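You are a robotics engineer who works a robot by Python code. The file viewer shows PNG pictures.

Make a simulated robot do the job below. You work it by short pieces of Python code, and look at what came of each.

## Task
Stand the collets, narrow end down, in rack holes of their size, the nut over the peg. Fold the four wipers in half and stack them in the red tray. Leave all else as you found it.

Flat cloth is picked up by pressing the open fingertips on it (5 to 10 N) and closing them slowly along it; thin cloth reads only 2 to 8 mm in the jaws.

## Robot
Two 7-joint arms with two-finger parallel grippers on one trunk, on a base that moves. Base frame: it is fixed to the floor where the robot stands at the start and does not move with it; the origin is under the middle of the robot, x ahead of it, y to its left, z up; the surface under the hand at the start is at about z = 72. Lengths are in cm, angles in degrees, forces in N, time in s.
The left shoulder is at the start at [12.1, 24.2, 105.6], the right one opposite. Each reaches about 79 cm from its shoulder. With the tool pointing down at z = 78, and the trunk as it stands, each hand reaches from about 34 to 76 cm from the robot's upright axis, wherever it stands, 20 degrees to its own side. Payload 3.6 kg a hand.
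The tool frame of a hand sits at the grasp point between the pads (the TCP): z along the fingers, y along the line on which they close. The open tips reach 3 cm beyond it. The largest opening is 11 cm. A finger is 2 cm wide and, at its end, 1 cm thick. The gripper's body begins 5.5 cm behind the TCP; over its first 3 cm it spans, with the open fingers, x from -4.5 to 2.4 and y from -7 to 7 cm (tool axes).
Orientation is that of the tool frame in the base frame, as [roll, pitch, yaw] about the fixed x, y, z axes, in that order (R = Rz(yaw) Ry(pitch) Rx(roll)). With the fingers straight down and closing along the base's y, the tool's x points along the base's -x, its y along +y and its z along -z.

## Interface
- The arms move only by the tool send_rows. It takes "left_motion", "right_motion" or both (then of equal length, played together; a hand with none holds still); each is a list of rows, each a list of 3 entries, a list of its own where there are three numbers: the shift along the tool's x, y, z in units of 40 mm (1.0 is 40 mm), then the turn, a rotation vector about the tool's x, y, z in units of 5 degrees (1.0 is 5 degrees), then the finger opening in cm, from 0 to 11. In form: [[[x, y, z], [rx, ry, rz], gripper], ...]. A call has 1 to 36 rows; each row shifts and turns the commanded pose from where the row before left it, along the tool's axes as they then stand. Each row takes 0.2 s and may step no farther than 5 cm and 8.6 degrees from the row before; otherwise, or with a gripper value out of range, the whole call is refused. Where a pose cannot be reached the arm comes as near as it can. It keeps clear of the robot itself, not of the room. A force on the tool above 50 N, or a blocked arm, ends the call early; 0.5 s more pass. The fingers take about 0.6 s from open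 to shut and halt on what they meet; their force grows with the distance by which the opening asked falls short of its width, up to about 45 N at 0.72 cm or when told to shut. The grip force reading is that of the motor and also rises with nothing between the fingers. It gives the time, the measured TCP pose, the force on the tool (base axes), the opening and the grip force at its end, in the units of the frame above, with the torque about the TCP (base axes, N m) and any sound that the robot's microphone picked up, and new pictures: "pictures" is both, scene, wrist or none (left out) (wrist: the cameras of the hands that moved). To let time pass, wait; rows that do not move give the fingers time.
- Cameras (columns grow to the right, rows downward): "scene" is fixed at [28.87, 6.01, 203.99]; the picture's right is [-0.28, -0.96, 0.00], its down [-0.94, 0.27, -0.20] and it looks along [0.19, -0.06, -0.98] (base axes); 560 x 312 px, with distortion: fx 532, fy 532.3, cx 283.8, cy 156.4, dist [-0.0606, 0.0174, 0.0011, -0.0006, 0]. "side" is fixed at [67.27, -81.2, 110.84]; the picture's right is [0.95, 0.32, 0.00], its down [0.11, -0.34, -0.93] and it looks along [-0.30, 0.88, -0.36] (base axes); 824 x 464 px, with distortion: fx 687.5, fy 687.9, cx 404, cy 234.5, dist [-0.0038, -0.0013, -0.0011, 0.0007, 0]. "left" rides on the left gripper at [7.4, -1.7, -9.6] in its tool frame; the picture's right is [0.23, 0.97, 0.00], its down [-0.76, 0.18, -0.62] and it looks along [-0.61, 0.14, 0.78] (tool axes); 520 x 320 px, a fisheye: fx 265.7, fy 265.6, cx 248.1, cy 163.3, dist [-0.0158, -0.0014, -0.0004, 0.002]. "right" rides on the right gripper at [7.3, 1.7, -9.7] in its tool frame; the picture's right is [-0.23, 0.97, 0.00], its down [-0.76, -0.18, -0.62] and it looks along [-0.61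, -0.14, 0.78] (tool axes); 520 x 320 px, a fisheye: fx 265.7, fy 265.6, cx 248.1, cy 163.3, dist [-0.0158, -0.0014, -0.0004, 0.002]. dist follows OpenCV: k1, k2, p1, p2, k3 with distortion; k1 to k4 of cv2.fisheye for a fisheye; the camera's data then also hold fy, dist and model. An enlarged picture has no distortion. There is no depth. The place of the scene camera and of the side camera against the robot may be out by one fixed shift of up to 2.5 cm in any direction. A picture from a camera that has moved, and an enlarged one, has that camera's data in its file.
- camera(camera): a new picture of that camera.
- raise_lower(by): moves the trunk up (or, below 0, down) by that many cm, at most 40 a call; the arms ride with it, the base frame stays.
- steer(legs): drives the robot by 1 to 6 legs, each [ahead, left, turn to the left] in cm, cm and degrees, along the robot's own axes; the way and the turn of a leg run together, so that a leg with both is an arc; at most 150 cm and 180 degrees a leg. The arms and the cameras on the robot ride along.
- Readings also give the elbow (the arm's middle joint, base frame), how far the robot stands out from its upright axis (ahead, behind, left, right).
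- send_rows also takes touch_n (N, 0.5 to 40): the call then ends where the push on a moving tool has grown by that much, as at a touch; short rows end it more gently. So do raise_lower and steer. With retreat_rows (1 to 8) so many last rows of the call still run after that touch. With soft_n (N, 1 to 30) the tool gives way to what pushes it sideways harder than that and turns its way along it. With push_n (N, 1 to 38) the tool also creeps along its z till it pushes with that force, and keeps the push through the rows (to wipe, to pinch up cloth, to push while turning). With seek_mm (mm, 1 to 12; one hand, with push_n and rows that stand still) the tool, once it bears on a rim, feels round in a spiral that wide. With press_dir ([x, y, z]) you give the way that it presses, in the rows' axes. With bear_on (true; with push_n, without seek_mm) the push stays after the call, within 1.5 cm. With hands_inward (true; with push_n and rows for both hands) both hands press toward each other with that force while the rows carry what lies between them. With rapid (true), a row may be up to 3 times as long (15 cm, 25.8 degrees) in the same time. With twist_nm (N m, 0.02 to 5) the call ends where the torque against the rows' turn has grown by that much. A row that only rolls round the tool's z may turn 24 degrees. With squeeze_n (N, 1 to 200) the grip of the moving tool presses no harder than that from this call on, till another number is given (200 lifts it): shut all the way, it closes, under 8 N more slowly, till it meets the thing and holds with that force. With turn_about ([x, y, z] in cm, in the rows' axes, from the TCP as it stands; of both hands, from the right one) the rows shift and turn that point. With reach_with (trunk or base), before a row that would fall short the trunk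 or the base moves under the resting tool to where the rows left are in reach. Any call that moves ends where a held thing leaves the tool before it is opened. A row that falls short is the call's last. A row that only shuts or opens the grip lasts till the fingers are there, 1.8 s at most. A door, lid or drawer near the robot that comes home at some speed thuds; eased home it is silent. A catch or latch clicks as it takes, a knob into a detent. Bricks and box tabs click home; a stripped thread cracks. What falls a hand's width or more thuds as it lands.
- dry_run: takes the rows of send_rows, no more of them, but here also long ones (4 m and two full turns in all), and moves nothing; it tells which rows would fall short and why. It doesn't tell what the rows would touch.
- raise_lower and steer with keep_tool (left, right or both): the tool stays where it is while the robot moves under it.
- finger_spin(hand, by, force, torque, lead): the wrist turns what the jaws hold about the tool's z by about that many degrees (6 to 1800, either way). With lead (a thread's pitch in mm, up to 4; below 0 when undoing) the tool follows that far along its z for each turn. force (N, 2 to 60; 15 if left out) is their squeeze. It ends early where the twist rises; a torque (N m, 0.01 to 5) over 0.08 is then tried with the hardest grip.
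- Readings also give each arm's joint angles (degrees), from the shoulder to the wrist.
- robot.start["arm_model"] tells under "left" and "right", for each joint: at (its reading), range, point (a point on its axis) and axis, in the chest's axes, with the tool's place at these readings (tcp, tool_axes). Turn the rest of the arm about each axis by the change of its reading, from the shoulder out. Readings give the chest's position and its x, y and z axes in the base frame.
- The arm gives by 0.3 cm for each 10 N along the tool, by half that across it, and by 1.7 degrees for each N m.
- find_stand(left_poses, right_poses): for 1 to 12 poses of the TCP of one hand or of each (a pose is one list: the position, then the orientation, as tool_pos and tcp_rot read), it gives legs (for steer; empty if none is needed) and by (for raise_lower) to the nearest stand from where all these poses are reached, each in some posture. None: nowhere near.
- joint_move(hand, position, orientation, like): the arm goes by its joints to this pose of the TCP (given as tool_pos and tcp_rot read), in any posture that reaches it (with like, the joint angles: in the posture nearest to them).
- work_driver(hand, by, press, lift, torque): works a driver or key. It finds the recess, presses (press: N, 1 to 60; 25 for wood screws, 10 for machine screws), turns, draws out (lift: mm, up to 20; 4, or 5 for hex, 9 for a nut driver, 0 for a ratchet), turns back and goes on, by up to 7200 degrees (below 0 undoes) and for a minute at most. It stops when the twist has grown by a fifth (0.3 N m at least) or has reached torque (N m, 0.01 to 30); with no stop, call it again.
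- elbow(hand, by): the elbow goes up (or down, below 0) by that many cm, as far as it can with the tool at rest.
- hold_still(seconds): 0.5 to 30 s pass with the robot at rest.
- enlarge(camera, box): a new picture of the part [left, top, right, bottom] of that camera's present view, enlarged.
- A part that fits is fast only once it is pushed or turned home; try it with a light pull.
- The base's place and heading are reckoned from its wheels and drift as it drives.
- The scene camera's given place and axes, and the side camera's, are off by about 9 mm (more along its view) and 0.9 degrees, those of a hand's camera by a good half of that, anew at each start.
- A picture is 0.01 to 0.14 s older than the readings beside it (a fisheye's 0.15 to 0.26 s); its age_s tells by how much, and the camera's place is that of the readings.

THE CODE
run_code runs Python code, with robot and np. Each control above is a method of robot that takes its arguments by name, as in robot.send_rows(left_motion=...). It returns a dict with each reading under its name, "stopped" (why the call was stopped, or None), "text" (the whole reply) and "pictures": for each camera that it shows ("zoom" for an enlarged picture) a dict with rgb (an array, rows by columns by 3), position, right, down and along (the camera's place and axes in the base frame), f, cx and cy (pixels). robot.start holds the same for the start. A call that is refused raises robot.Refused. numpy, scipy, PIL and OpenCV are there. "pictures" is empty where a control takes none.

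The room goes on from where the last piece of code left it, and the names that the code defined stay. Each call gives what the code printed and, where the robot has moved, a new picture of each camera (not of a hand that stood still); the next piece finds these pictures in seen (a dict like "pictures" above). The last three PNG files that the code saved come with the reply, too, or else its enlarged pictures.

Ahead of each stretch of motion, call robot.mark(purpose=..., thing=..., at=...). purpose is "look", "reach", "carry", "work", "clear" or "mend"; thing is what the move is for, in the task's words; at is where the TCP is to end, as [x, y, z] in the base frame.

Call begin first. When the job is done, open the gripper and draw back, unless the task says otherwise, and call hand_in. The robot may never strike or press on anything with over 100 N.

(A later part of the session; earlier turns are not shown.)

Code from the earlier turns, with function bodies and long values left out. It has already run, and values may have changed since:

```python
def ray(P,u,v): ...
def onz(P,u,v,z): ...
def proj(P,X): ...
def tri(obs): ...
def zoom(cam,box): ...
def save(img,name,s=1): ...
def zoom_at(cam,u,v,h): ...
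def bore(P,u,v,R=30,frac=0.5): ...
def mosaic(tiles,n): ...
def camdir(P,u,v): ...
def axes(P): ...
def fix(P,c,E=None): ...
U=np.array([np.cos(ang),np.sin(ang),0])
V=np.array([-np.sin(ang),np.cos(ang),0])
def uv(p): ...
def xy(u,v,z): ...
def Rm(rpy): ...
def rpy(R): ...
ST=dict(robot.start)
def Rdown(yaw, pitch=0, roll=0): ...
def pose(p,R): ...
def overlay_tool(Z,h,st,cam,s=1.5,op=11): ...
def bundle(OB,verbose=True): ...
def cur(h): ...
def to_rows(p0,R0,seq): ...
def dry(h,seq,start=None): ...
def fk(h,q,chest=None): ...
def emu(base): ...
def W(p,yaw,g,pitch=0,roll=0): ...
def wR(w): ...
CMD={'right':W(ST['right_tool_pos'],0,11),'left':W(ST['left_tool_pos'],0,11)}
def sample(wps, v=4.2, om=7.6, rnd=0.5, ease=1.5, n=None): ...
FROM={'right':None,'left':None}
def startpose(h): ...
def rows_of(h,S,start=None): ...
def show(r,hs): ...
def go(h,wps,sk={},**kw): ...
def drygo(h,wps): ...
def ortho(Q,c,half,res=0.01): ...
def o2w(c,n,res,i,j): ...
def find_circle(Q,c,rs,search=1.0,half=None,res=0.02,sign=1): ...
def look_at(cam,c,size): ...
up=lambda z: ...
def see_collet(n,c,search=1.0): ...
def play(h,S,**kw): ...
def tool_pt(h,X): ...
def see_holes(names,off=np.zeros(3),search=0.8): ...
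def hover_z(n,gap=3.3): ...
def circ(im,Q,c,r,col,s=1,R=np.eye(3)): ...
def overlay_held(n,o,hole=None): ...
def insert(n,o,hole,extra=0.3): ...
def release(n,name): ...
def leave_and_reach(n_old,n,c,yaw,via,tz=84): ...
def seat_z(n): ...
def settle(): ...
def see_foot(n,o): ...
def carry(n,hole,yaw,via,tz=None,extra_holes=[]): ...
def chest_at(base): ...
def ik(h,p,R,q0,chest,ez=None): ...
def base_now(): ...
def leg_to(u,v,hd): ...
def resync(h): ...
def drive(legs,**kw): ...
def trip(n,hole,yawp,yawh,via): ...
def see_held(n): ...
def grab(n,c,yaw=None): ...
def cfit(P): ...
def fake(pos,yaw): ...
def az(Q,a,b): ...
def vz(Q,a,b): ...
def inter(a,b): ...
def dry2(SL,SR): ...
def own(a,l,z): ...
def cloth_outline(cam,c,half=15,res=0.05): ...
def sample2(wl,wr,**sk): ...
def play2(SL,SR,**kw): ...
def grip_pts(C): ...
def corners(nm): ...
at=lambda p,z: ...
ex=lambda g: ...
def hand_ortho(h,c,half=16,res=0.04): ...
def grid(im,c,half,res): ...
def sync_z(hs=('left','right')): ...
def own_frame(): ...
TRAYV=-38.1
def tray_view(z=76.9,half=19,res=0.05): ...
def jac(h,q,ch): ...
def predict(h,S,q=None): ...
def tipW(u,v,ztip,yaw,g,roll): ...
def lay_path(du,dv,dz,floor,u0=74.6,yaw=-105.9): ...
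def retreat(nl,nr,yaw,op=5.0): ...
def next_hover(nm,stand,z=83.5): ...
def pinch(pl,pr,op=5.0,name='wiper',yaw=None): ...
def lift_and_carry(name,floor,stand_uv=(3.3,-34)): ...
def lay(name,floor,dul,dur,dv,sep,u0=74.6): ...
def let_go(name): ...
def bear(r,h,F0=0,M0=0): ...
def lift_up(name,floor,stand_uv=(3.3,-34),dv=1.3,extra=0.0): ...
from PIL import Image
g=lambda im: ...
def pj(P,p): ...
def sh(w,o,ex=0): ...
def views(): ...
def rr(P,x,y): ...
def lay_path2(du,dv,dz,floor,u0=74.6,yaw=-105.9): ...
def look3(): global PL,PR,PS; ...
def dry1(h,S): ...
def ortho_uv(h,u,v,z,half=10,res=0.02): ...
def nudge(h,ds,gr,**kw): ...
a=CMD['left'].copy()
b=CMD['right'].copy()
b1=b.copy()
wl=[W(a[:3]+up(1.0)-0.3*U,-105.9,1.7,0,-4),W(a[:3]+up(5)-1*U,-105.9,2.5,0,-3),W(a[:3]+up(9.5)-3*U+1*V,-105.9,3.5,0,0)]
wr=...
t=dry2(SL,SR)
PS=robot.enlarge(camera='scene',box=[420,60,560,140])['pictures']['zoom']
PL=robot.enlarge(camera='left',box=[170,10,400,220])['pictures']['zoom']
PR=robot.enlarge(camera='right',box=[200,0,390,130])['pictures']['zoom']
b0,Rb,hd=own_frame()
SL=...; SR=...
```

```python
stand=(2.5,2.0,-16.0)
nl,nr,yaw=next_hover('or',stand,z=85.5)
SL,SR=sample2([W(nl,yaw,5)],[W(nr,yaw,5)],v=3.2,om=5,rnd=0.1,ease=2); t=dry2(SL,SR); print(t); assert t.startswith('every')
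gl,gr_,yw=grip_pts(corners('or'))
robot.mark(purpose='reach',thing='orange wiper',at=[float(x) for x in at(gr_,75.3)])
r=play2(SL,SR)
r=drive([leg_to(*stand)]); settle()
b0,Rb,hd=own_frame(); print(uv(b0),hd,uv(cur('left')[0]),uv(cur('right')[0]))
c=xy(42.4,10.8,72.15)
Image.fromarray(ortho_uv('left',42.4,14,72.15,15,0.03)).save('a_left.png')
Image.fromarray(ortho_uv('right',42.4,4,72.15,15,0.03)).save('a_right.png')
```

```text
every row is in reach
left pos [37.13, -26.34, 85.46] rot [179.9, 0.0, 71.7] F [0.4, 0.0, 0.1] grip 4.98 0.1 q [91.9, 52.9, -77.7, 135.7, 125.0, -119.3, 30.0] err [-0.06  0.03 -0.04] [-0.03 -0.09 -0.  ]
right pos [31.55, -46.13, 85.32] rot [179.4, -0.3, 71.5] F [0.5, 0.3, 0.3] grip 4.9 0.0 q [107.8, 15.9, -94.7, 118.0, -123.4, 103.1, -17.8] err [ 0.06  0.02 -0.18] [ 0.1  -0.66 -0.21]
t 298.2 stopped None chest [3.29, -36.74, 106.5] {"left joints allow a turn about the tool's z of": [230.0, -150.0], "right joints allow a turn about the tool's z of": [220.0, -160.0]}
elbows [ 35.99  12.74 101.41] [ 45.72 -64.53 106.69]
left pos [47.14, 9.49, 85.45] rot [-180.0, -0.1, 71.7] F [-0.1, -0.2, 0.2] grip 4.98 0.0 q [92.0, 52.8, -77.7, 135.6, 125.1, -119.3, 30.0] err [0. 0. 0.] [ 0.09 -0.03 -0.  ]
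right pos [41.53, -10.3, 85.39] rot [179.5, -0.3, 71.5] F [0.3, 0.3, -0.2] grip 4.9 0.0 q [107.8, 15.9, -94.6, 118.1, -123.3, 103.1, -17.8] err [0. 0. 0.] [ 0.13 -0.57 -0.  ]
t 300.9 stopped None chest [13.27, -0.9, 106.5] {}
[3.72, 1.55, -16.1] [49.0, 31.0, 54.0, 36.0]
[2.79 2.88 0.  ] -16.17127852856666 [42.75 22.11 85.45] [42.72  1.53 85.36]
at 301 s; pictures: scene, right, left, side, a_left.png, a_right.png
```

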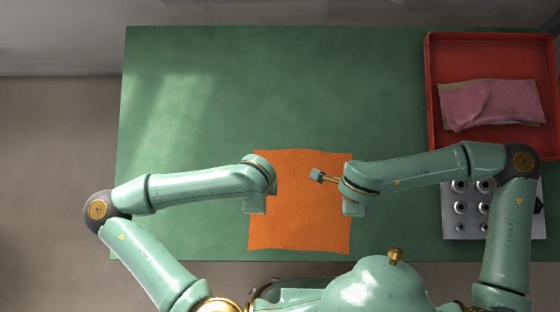

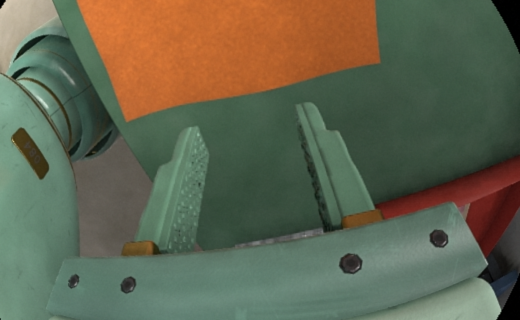

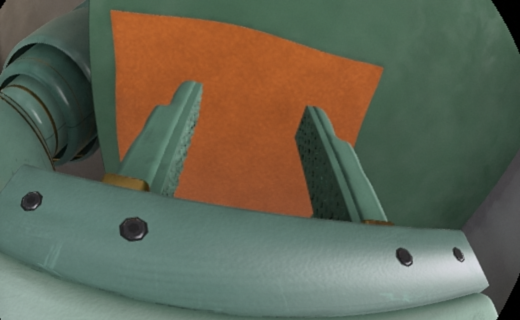

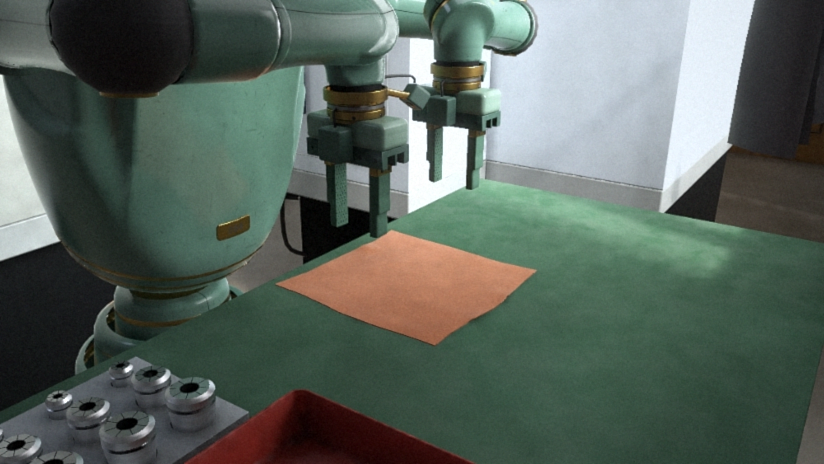

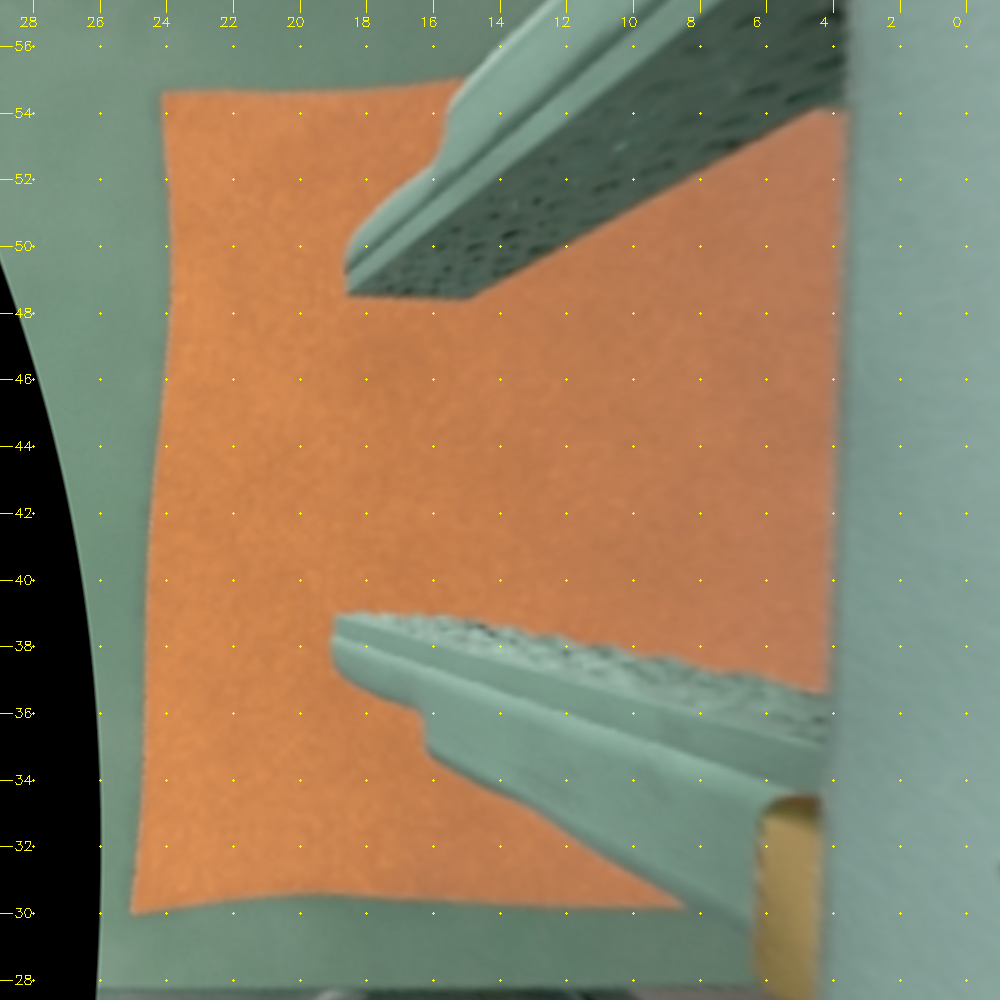

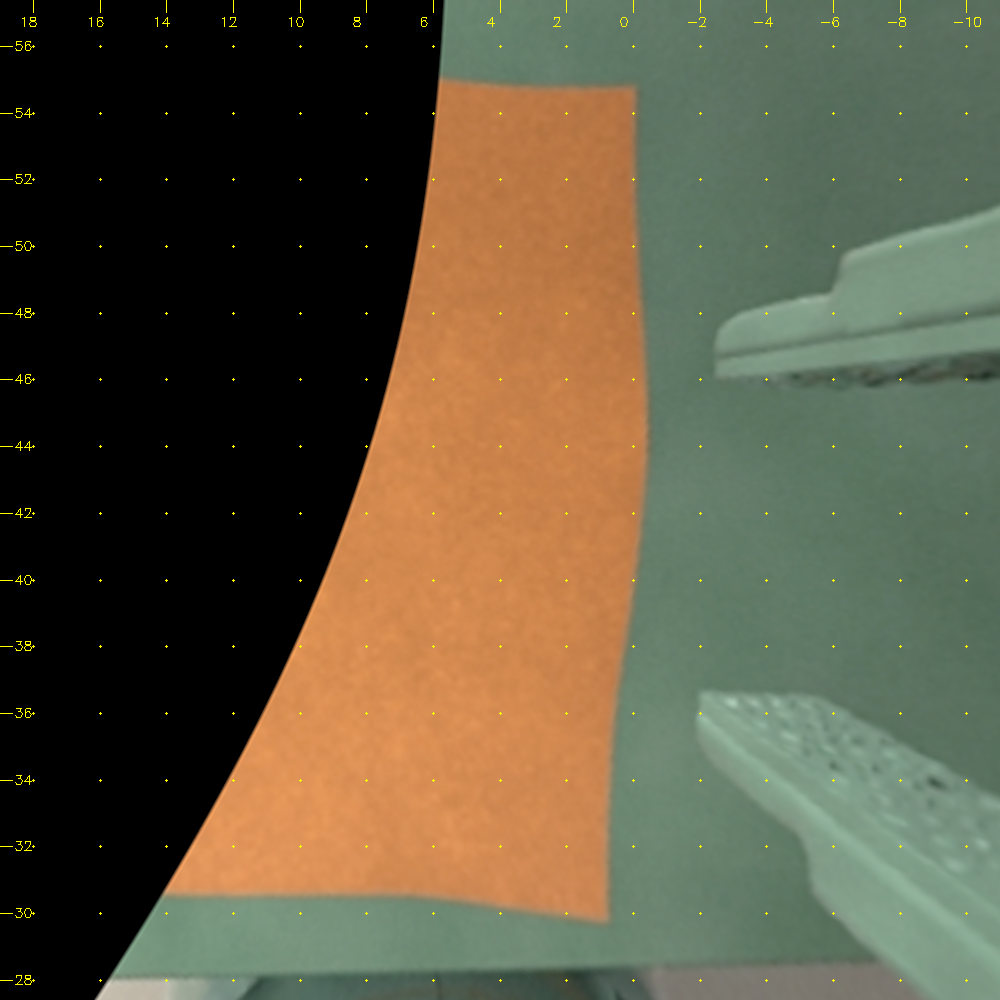

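```python
yw=-108.0
pl=xy(42.42,22.2,75.25); pr=xy(42.28,1.85,75.6)
rl=0.7
SL,SR=sample2([W(pl+up(2),yw,5,0,rl),W(pl,yw,5,0,rl)],[W(pr+up(2),yw,5),W(pr,yw,5)],v=2.2,ease=1.5)
robot.mark(purpose='reach',thing='orange wiper',at=[float(x) for x in pr])
r=play2(list(SL)+[SL[-1]]*2,list(SR)+[SR[-1]]*2)
B0={h:(np.array(r[h+'_wrist_force']),np.array(r[h+'_moment'])) for h in('left','right')}; print(B0)
Image.fromarray(np.hstack([ortho_uv('left',42.4,21,72.15,14,0.04),ortho_uv('right',42.4,3,72.15,14,0.04)])).save('a_left.png')
if max(B0['left'][0][2],B0['right'][0][2])<2:
    robot.mark(purpose='work',thing='orange wiper',at=[float(x) for x in pr-up(0.3)])
    r=play2([CMD['left']]*5,[CMD['right']]*5,push_n=8)
    for h in('left','right'): print(h,r[h+'_moment'],bear(r,h,*B0[h]))
```

```text
left pos [46.87, 9.73, 75.23] rot [-179.2, -0.1, 71.7] F [0.3, 0.0, 0.3] grip 4.98 0.0 q [74.4, 51.9, -80.1, 130.7, 102.2, -111.1, 20.9] err [-0.01  0.   -0.02] [ 0.13  0.06 -0.3 ]
right pos [41.28, -9.76, 75.58] rot [179.5, -0.2, 72.0] F [0.3, 0.7, 0.2] grip 4.9 0.2 q [97.7, 13.9, -103.7, 113.9, -133.1, 94.6, -14.3] err [ 0.11  0.04 -0.02] [ 0.04 -0.54 -0.  ]
t 303.8 stopped None chest [13.26, -0.85, 106.51] {'left_mean force': [0.23, -0.04, 0.22], 'right_mean force': [0.38, 0.71, 0.06], "left joints allow a turn about the tool's z of": [200.0, -150.0], "right joints allow a turn about the tool's z of": [210.0, -170.0]}
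elbows [33.67 49.73 95.1 ] [ 45.24 -26.31 100.79]
{'left': (array([0.3, 0. , 0.3]), array([-0.01,  0.04,  0.  ])), 'right': (array([0.3, 0.7, 0.2]), array([-0.08,  0.05,  0.01]))}
left pos [46.9, 9.88, 74.91] rot [-179.6, -0.2, 71.8] F [0.2, 1.1, 9.7] grip 4.98 0.4 q [73.7, 52.0, -80.1, 130.6, 101.0, -110.6, 20.5] err [ 0.02  0.15 -0.34] [ 0.1  -0.35 -0.2 ]
right pos [41.32, -9.76, 75.22] rot [179.6, -0.2, 72.0] F [2.3, -1.1, 9.8] grip 4.9 0.1 q [97.2, 13.8, -104.0, 113.3, -133.2, 94.2, -14.5] err [ 0.15  0.04 -0.38] [ 0.07 -0.44 -0.  ]
t 305.0 stopped None chest [13.19, -0.85, 106.51] {'left_mean force': [0.08, 0.83, 5.85], 'right_mean force': [1.65, -0.45, 5.44], "left joints allow a turn about the tool's z of": [210.0, -150.0], "right joints allow a turn about the tool's z of": [210.0, -170.0]}
elbows [33.48 49.69 94.91] [ 45.21 -26.23 100.49]
left [0.05, -0.11, 0.05] [1.49 0.72]
right [-0.11, 0.18, 0.03] [-1.97 -0.3 ]
at 305 s; pictures: scene, right, left, side, a_left.png
```

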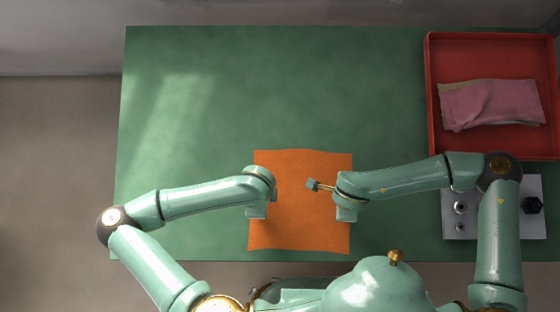

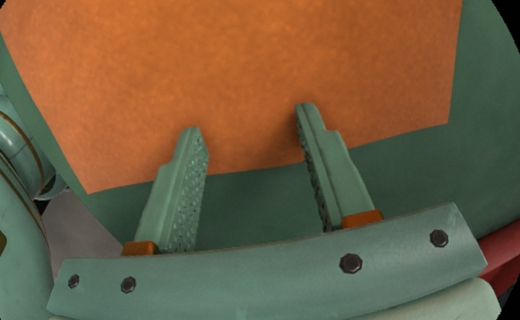

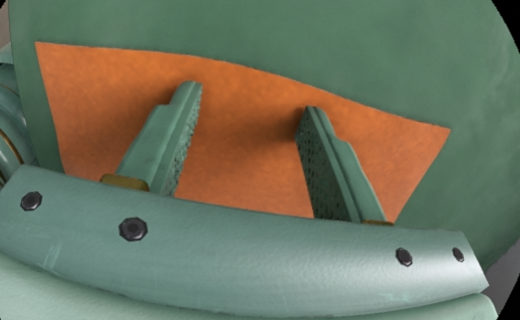

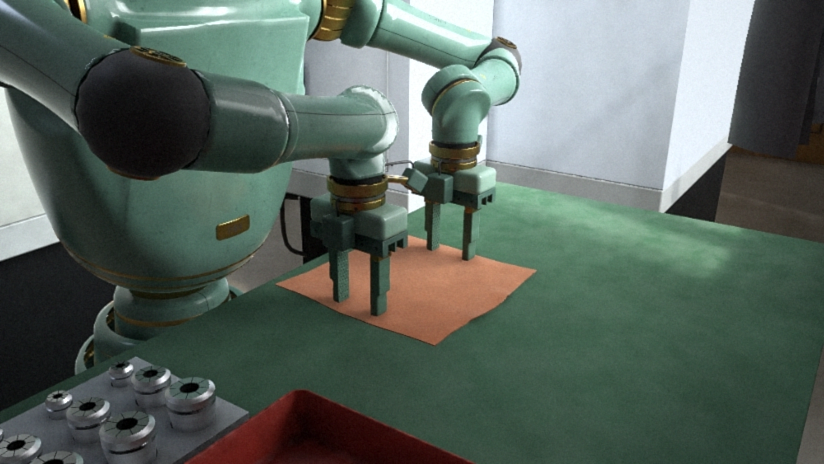

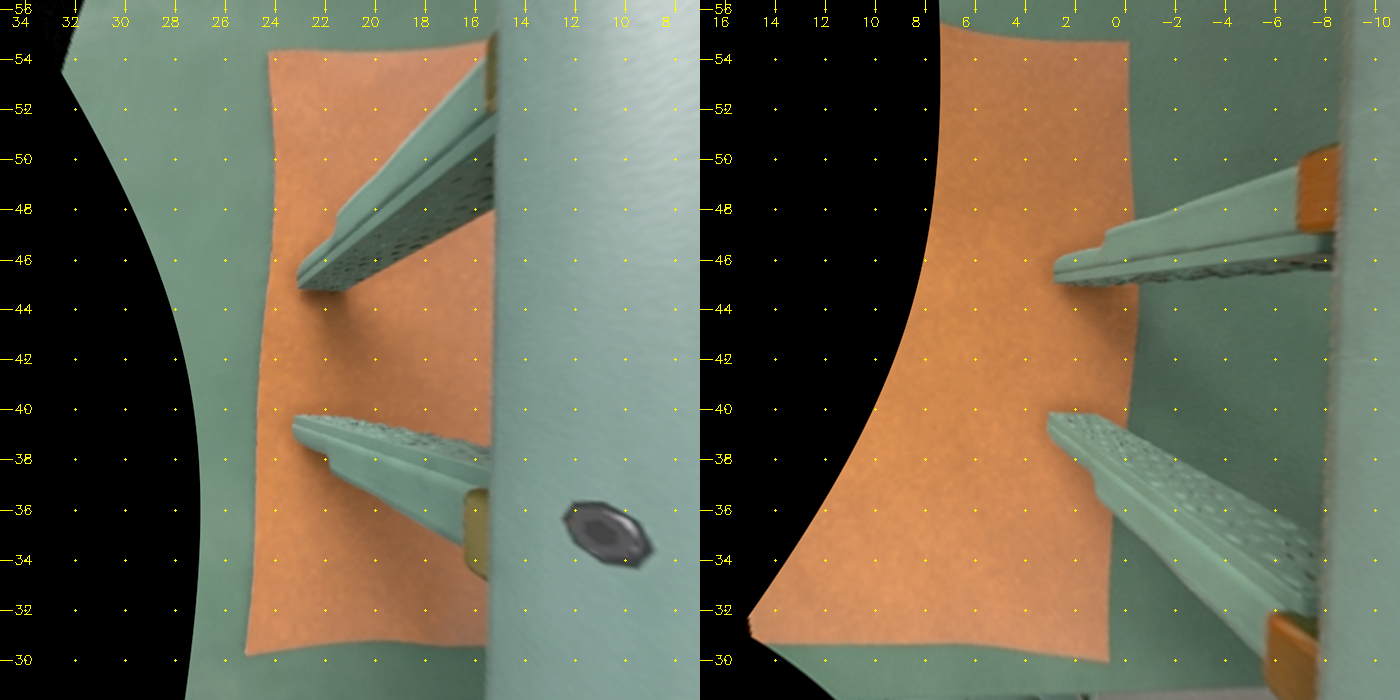

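```python
a=CMD['left'].copy(); b=CMD['right'].copy(); a[5]=0.33; b[5]=0.48
r=play2([a]*3,[b]*3,push_n=8)
cp={h:bear(r,h,*B0[h]) for h in('left','right')}; print(cp)
if max(abs(cp['left'][0]),abs(cp['right'][0]))<1.1:
    gs=[4.4,3.8,3.2,2.6,2.0,1.4,0,0]
    def wg(w,g_): w=w.copy(); w[6]=g_; return w
    r=play2(np.array([wg(a,x) for x in gs]),np.array([wg(b,x) for x in gs]),push_n=8)
    for h in('left','right'):
        CMD[h][2]=r[h+'_tool_pos'][2]-0.2
        FROM[h]=cur(h) if r['stopped'] else (CMD[h][:3].copy(),wR(CMD[h]))
    settle()
    Image.fromarray(np.hstack([ortho_uv('left',42.4,21,72.15,14,0.04),ortho_uv('right',42.4,3,72.15,14,0.04)])).save('a_left.png')
    Image.fromarray(g(robot.enlarge(camera='side',box=[260,200,560,360])['pictures']['zoom']['rgb'])).save('a_side.png')
```

```text
left pos [46.9, 9.87, 74.91] rot [-179.7, -0.3, 71.8] F [-0.8, 0.7, 6.9] grip 4.98 0.9 q [73.8, 52.0, -80.2, 130.6, 100.9, -110.7, 20.7] err [ 0.02  0.14 -0.34] [ 0.28 -0.12 -0.2 ]
right pos [41.34, -9.76, 75.21] rot [179.9, -0.1, 72.0] F [1.6, -0.9, 9.6] grip 4.9 0.0 q [97.2, 13.8, -104.0, 113.1, -132.9, 94.3, -14.7] err [ 0.17  0.04 -0.39] [-0.08 -0.58 -0.  ]
t 305.8 stopped None chest [13.2, -0.85, 106.5] {'left_mean force': [-1.02, 0.71, 7.19], 'right_mean force': [1.98, -0.67, 7.27], "left joints allow a turn about the tool's z of": [210.0, -150.0], "right joints allow a turn about the tool's z of": [210.0, -170.0]}
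elbows [33.48 49.69 94.91] [ 45.21 -26.23 100.49]
{'left': array([0.17, 0.66]), 'right': array([ 0.56, -0.75])}
left pos [46.95, 9.84, 74.91] rot [-179.7, -0.3, 71.9] F [1.1, -0.5, 6.3] grip 0.23 45.1 q [73.8, 52.0, -80.2, 130.5, 100.9, -110.6, 20.7] err [ 0.07  0.11 -0.34] [ 0.28 -0.12 -0.1 ]
right pos [41.26, -9.7, 75.21] rot [179.9, -0.4, 72.1] F [0.0, 0.4, 8.9] grip 0.23 44.2 q [97.1, 13.9, -103.9, 113.4, -133.0, 94.0, -14.5] err [ 0.09  0.1  -0.39] [ 0.2  -0.68  0.1 ]
t 309.4 stopped None chest [13.21, -0.85, 106.5] {'left_mean force': [-0.17, 0.16, 7.88], 'right_mean force': [-0.04, 0.21, 8.04], "left joints allow a turn about the tool's z of": [210.0, -150.0], "right joints allow a turn about the tool's z of": [210.0, -170.0]}
elbows [33.55 49.69 94.9 ] [ 45.21 -26.23 100.49]
at 310 s; pictures: scene, right, left, side, a_left.png, a_side.png
```

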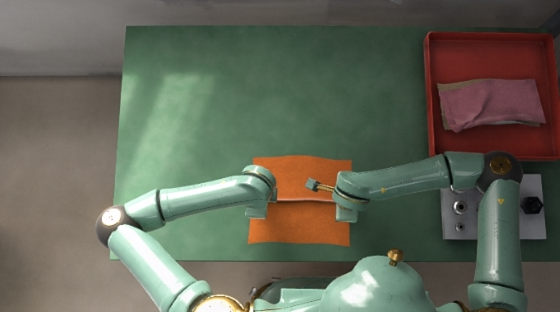

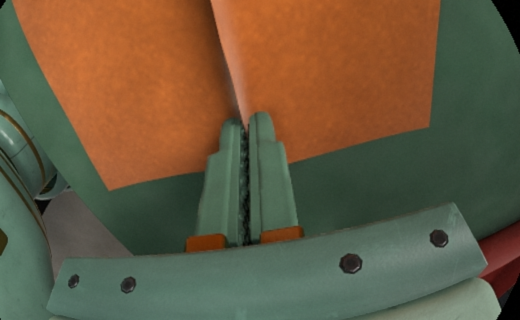

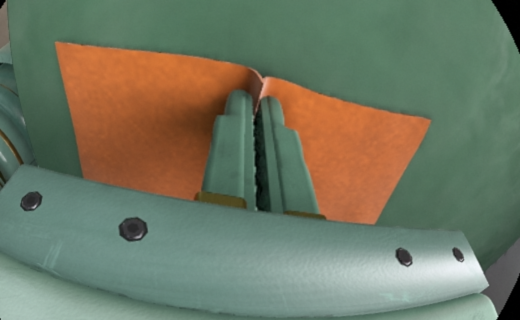

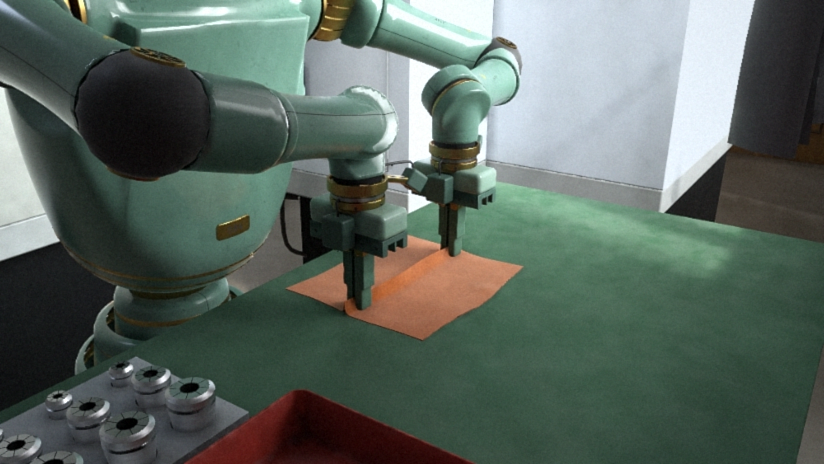

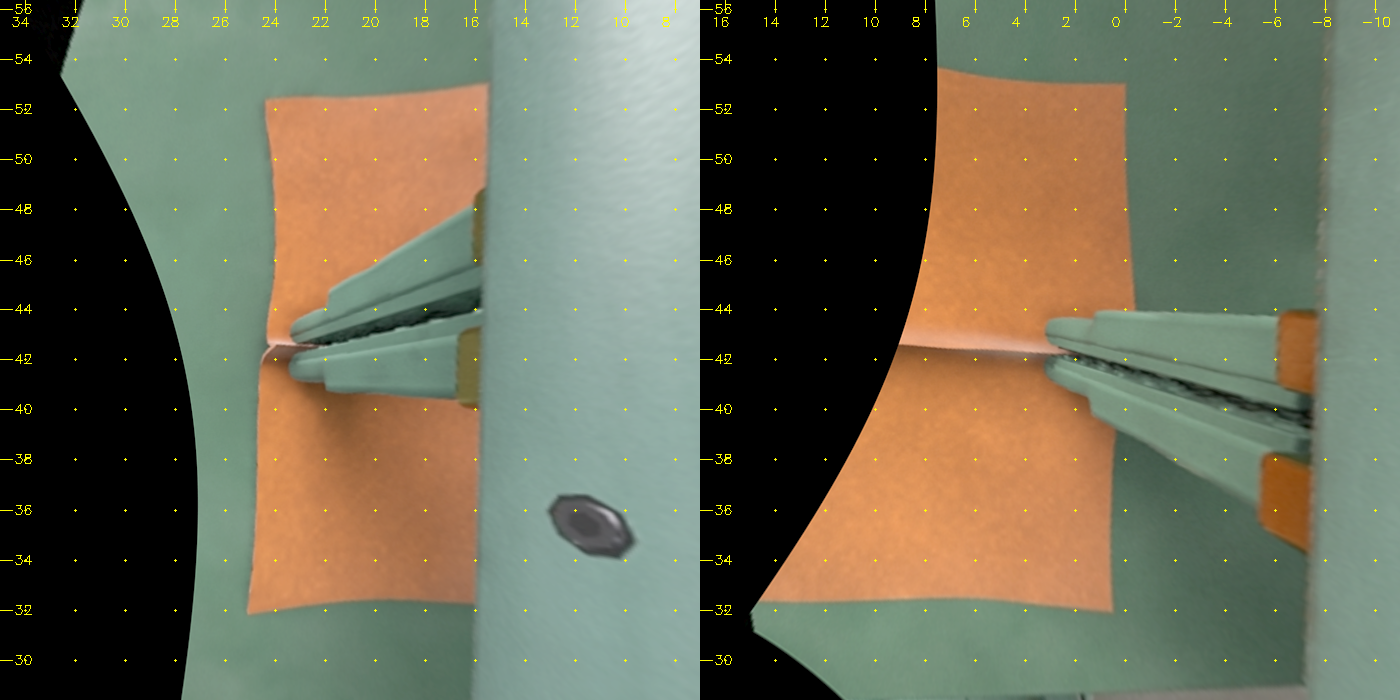

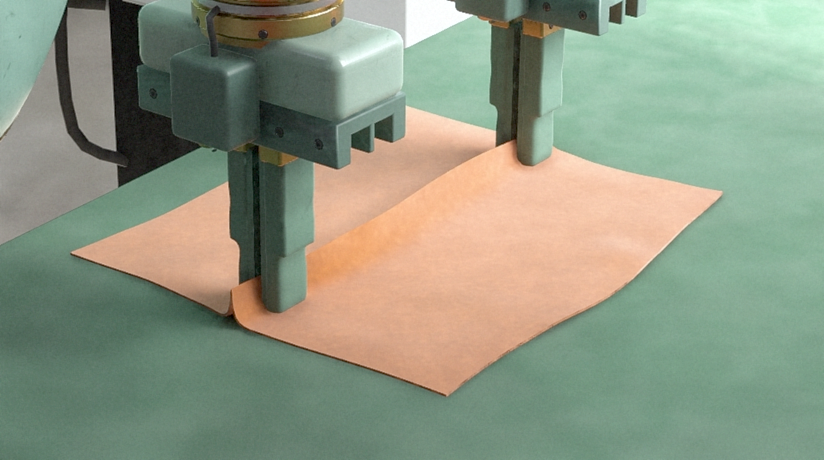

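```python
sep=lift_up('orange wiper',73.6,stand_uv=(3.3,-34),dv=1.6,extra=-0.15)
r=ST
print(r['left_wrist_force'],r['right_wrist_force'])
Image.fromarray(g(robot.enlarge(camera='side',box=[380,60,760,330])['pictures']['zoom']['rgb'])).save('a_side.png')
```

```text
every row is in reach 22 20.201253142951533
left pos [69.3, -8.79, 93.09] rot [180.0, -0.1, 74.3] F [0.2, -0.4, 0.2] grip 0.23 44.8 q [105.0, 6.4, -72.0, 50.4, 124.1, -129.3, -0.6] err [ 0.04  0.07 -0.01] [ 0.1  -0.03  0.2 ]
right pos [64.37, -28.52, 93.64] rot [179.4, -0.1, 74.1] F [0.3, 0.7, -0.1] grip 0.23 44.9 q [119.0, 12.6, -103.5, 53.1, -108.4, 107.6, -85.8] err [-0.08 -0.02  0.14] [-0.07 -0.6  -0.  ]
t 314.8 stopped None chest [13.29, -0.87, 106.52] {"left joints allow a turn about the tool's z of": [180.0, -200.0], "right joints allow a turn about the tool's z of": [270.0, -80.0]}
elbows [ 46.33  27.55 106.29] [ 45.14 -25.6  112.29]
[0.2, -0.4, 0.2] [0.3, 0.7, -0.1]
at 315 s; pictures: scene, right, left, side, a_side.png
```

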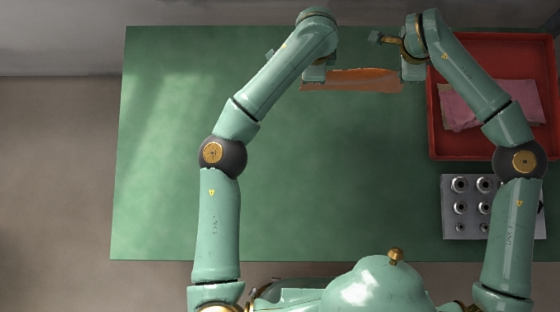

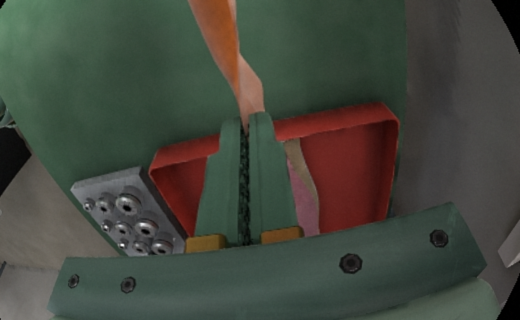

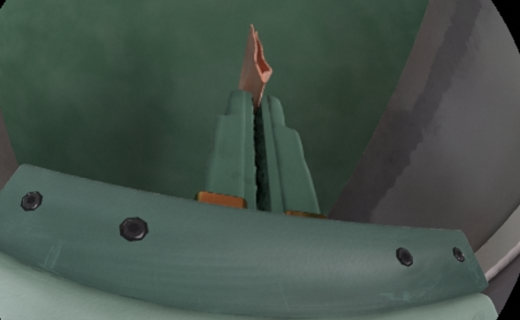

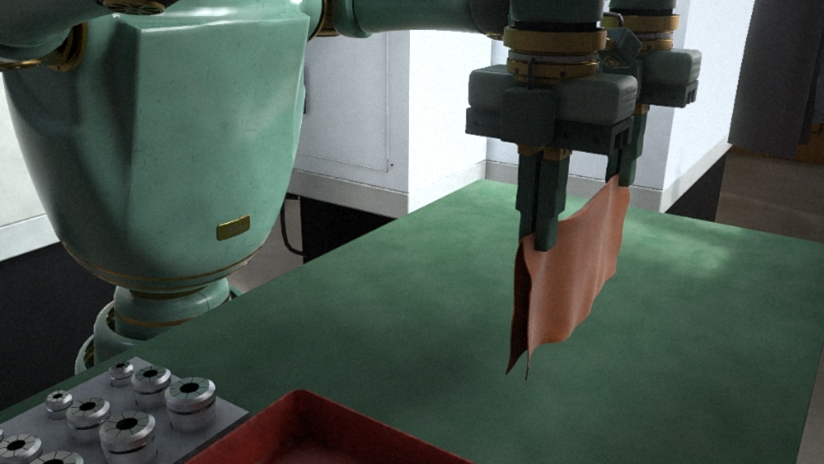

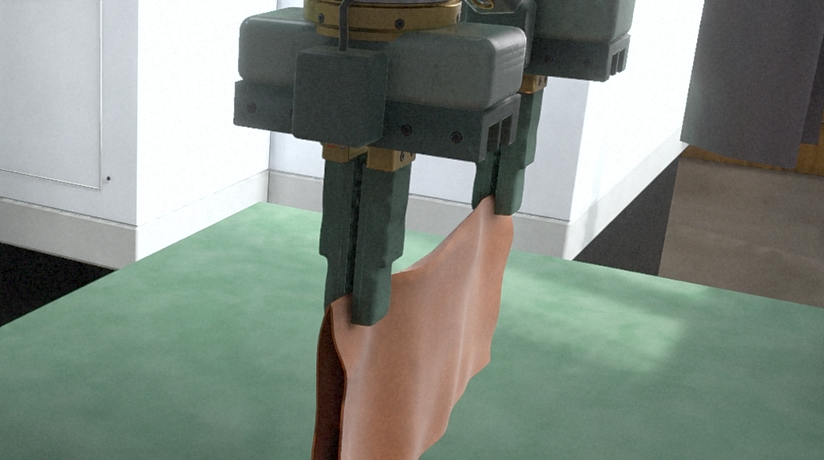

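```python
robot.mark(purpose='carry',thing='orange wiper',at=[float(x) for x in xy(62.5,TRAYV-8.3,77.8)])
r=drive([leg_to(3.3,-34,-16.0)]); settle()
b0,Rb,hd=own_frame(); print(uv(b0),hd,uv(cur('left')[0]),uv(cur('right')[0]))
Image.fromarray(ortho_uv('left',68,-34,73.5,15,0.03)).save('a_left.png')
Image.fromarray(ortho_uv('right',68,-38,73.5,15,0.03)).save('a_right.png')
```

```text
left pos [59.33, -45.09, 93.08] rot [180.0, -0.1, 74.0] F [0.3, -0.3, 0.3] grip 0.23 44.9 q [105.0, 6.4, -72.1, 50.4, 124.1, -129.3, -0.6] err [0. 0. 0.] [ 0.1  -0.03 -0.  ]
right pos [54.37, -64.8, 93.61] rot [179.5, -0.3, 73.9] F [0.5, 0.7, -0.2] grip 0.23 44.5 q [118.9, 12.6, -103.4, 52.9, -108.2, 107.6, -86.0] err [0. 0. 0.] [ 0.15 -0.56 -0.  ]
t 317.6 stopped None chest [3.36, -36.95, 106.49] {}
[-6.0, -34.24, -16.1] [72.0, 31.0, 33.0, 36.0]
[  3.14 -34.52   0.  ] -16.421551133089043 [ 69.41 -27.1   93.09] [ 70.04 -47.39  93.6 ]
at 318 s; pictures: scene, right, left, side, a_left.png, a_right.png
```

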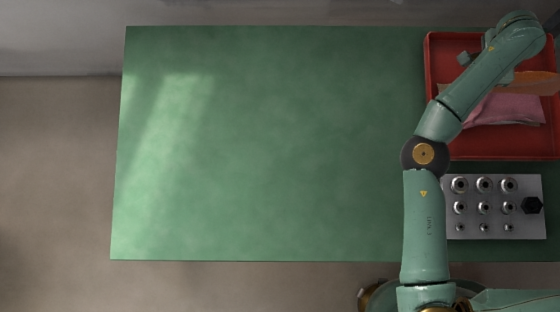

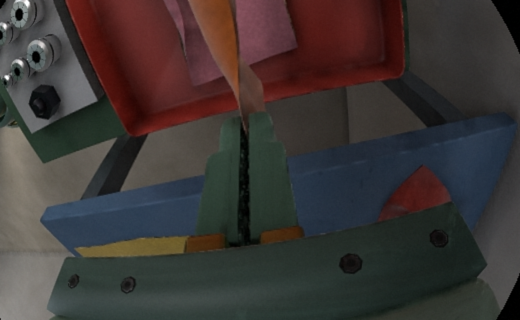

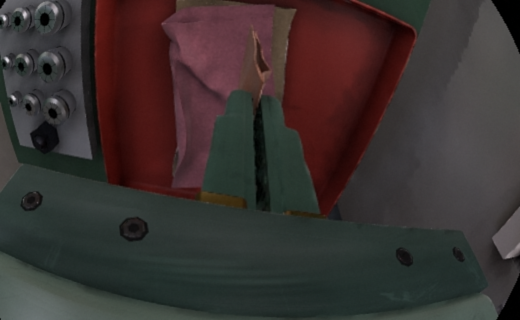

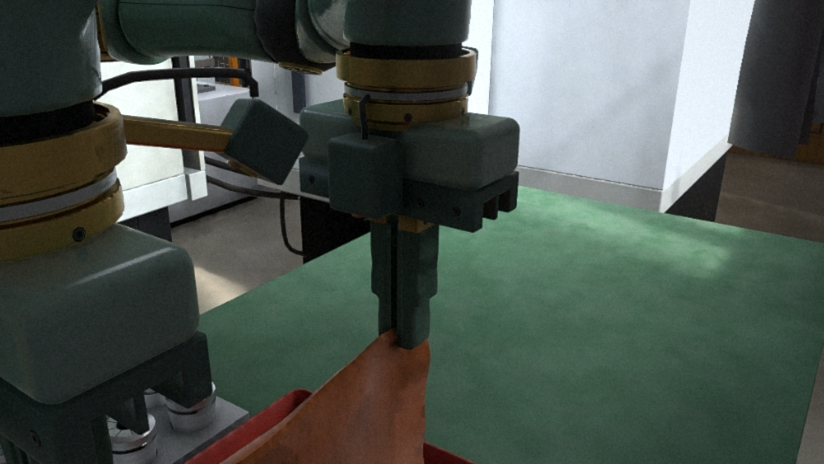

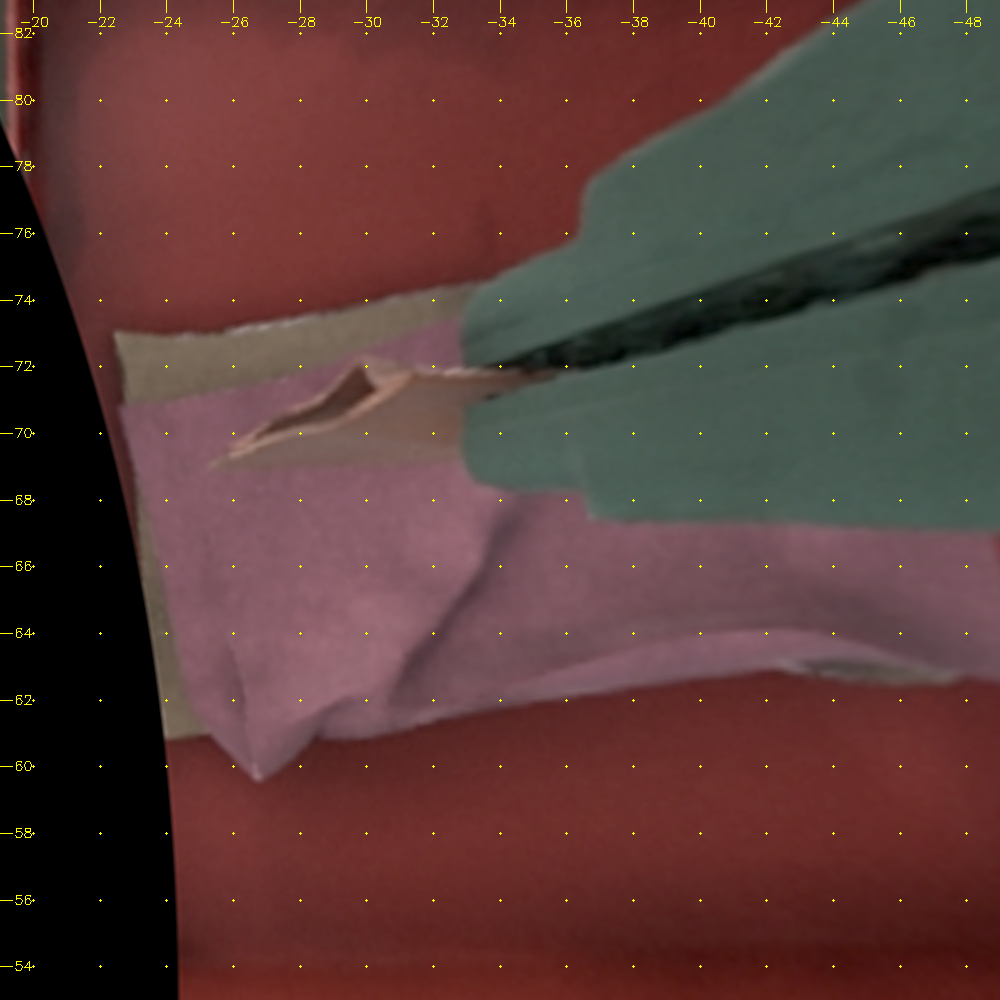

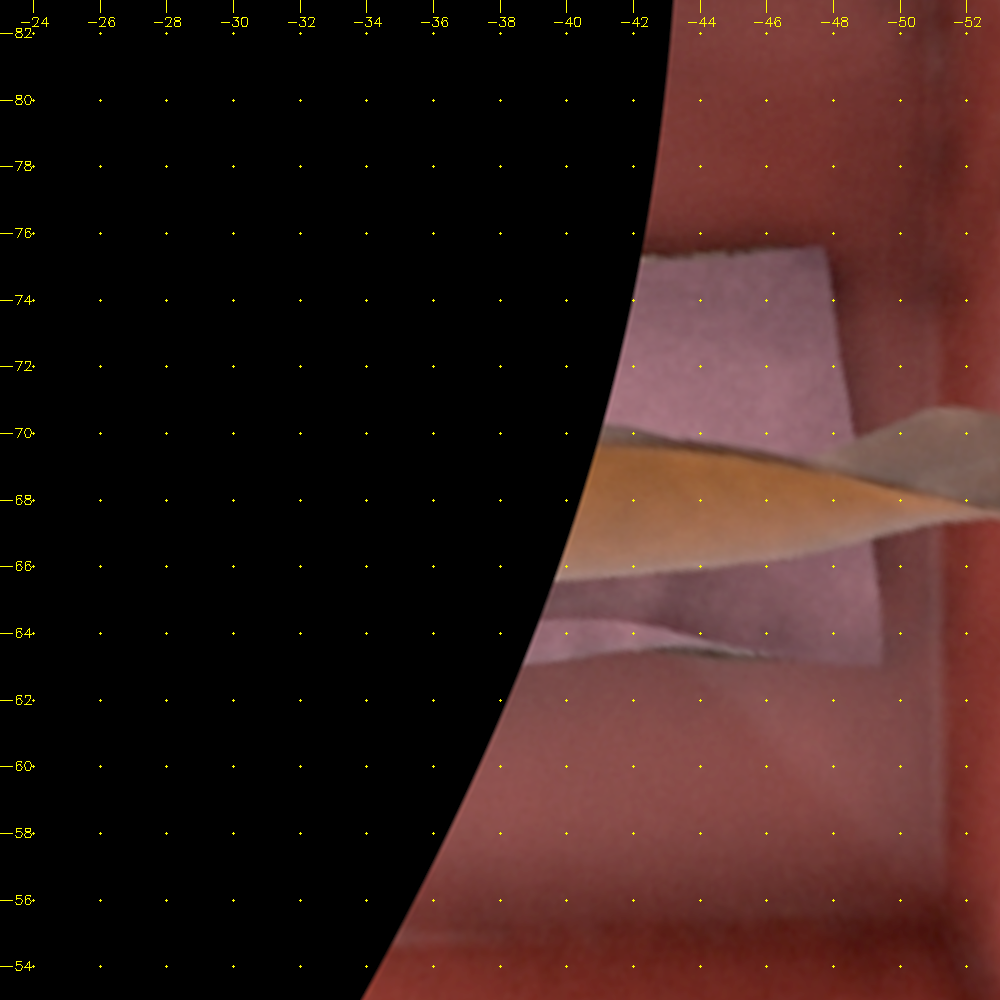

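```python
fl=73.5; yw=-102.0; sp=20.2
prof=[(0.3,14.5,-14),(0,11.8,-18),(-1,10.8,-19),(-3.3,9.5,-20),(-6.3,6.9,-22),(-9.2,4.1,-24),(-11.2,2.1,-25),(-11.7,1.5,-25)]
vL=-25.2
WL=[tipW(74.2+p[0],vL+0.065*p[0],fl+p[1]+0.1,yw,0,p[2]) for p in prof]
WR=[tipW(76.3+p[0],vL-sp+0.065*p[0],fl+p[1]+0.4,yw,0,p[2]) for p in prof]
SL,SR=sample2(WL,WR,v=1.3,om=3.5,rnd=0.6,ease=2)
t=dry2(SL,SR); e=predict('right',SR)[-1]; print(t,len(SL),e); assert t.startswith('every') and e[1][2]>96
robot.mark(purpose='carry',thing='orange wiper',at=[float(x) for x in WR[-1][:3]])
r=play2(SL,SR); settle()
PL=robot.enlarge(camera='left',box=[170,0,400,200])['pictures']['zoom']
PR=robot.enlarge(camera='right',box=[170,0,400,200])['pictures']['zoom']
Image.fromarray(g(np.hstack([PL['rgb'],PR['rgb']]))).save('a_left.png')
PS=robot.enlarge(camera='scene',box=[420,60,560,140])['pictures']['zoom']
Image.fromarray(g(PS['rgb'])).resize((1120,624),Image.BICUBIC).save('a_scene.png')
```

```text
every row is in reach 22 (array([ 104.16,   28.9 , -106.93,   99.07, -141.52,   76.15,  -35.24]), array([ 43.47, -71.69, 104.14]))
left pos [51.7, -41.82, 77.83] rot [155.3, 0.0, 77.9] F [0.4, -0.4, 0.5] grip 0.23 45.1 q [83.5, 26.0, -81.7, 101.6, 78.7, -105.1, 21.4] err [-0.06  0.01  0.01] [ 0.06  0.29 -0.1 ]
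right pos [48.38, -61.8, 77.98] rot [154.7, -0.1, 77.9] F [0.8, 1.0, 0.7] grip 0.23 44.5 q [104.1, 28.8, -107.1, 99.0, -141.8, 75.8, -34.7] err [ 0.14  0.03 -0.14] [ 0.04 -0.31 -0.1 ]
t 323.0 stopped None chest [3.34, -36.93, 106.5] {"left joints allow a turn about the tool's z of": [190.0, -200.0], "right joints allow a turn about the tool's z of": [230.0, -160.0]}
elbows [42.71  0.44 95.1 ] [ 43.48 -71.63 104.11]
at 324 s; pictures: scene, right, left, side, a_left.png, a_scene.png
```

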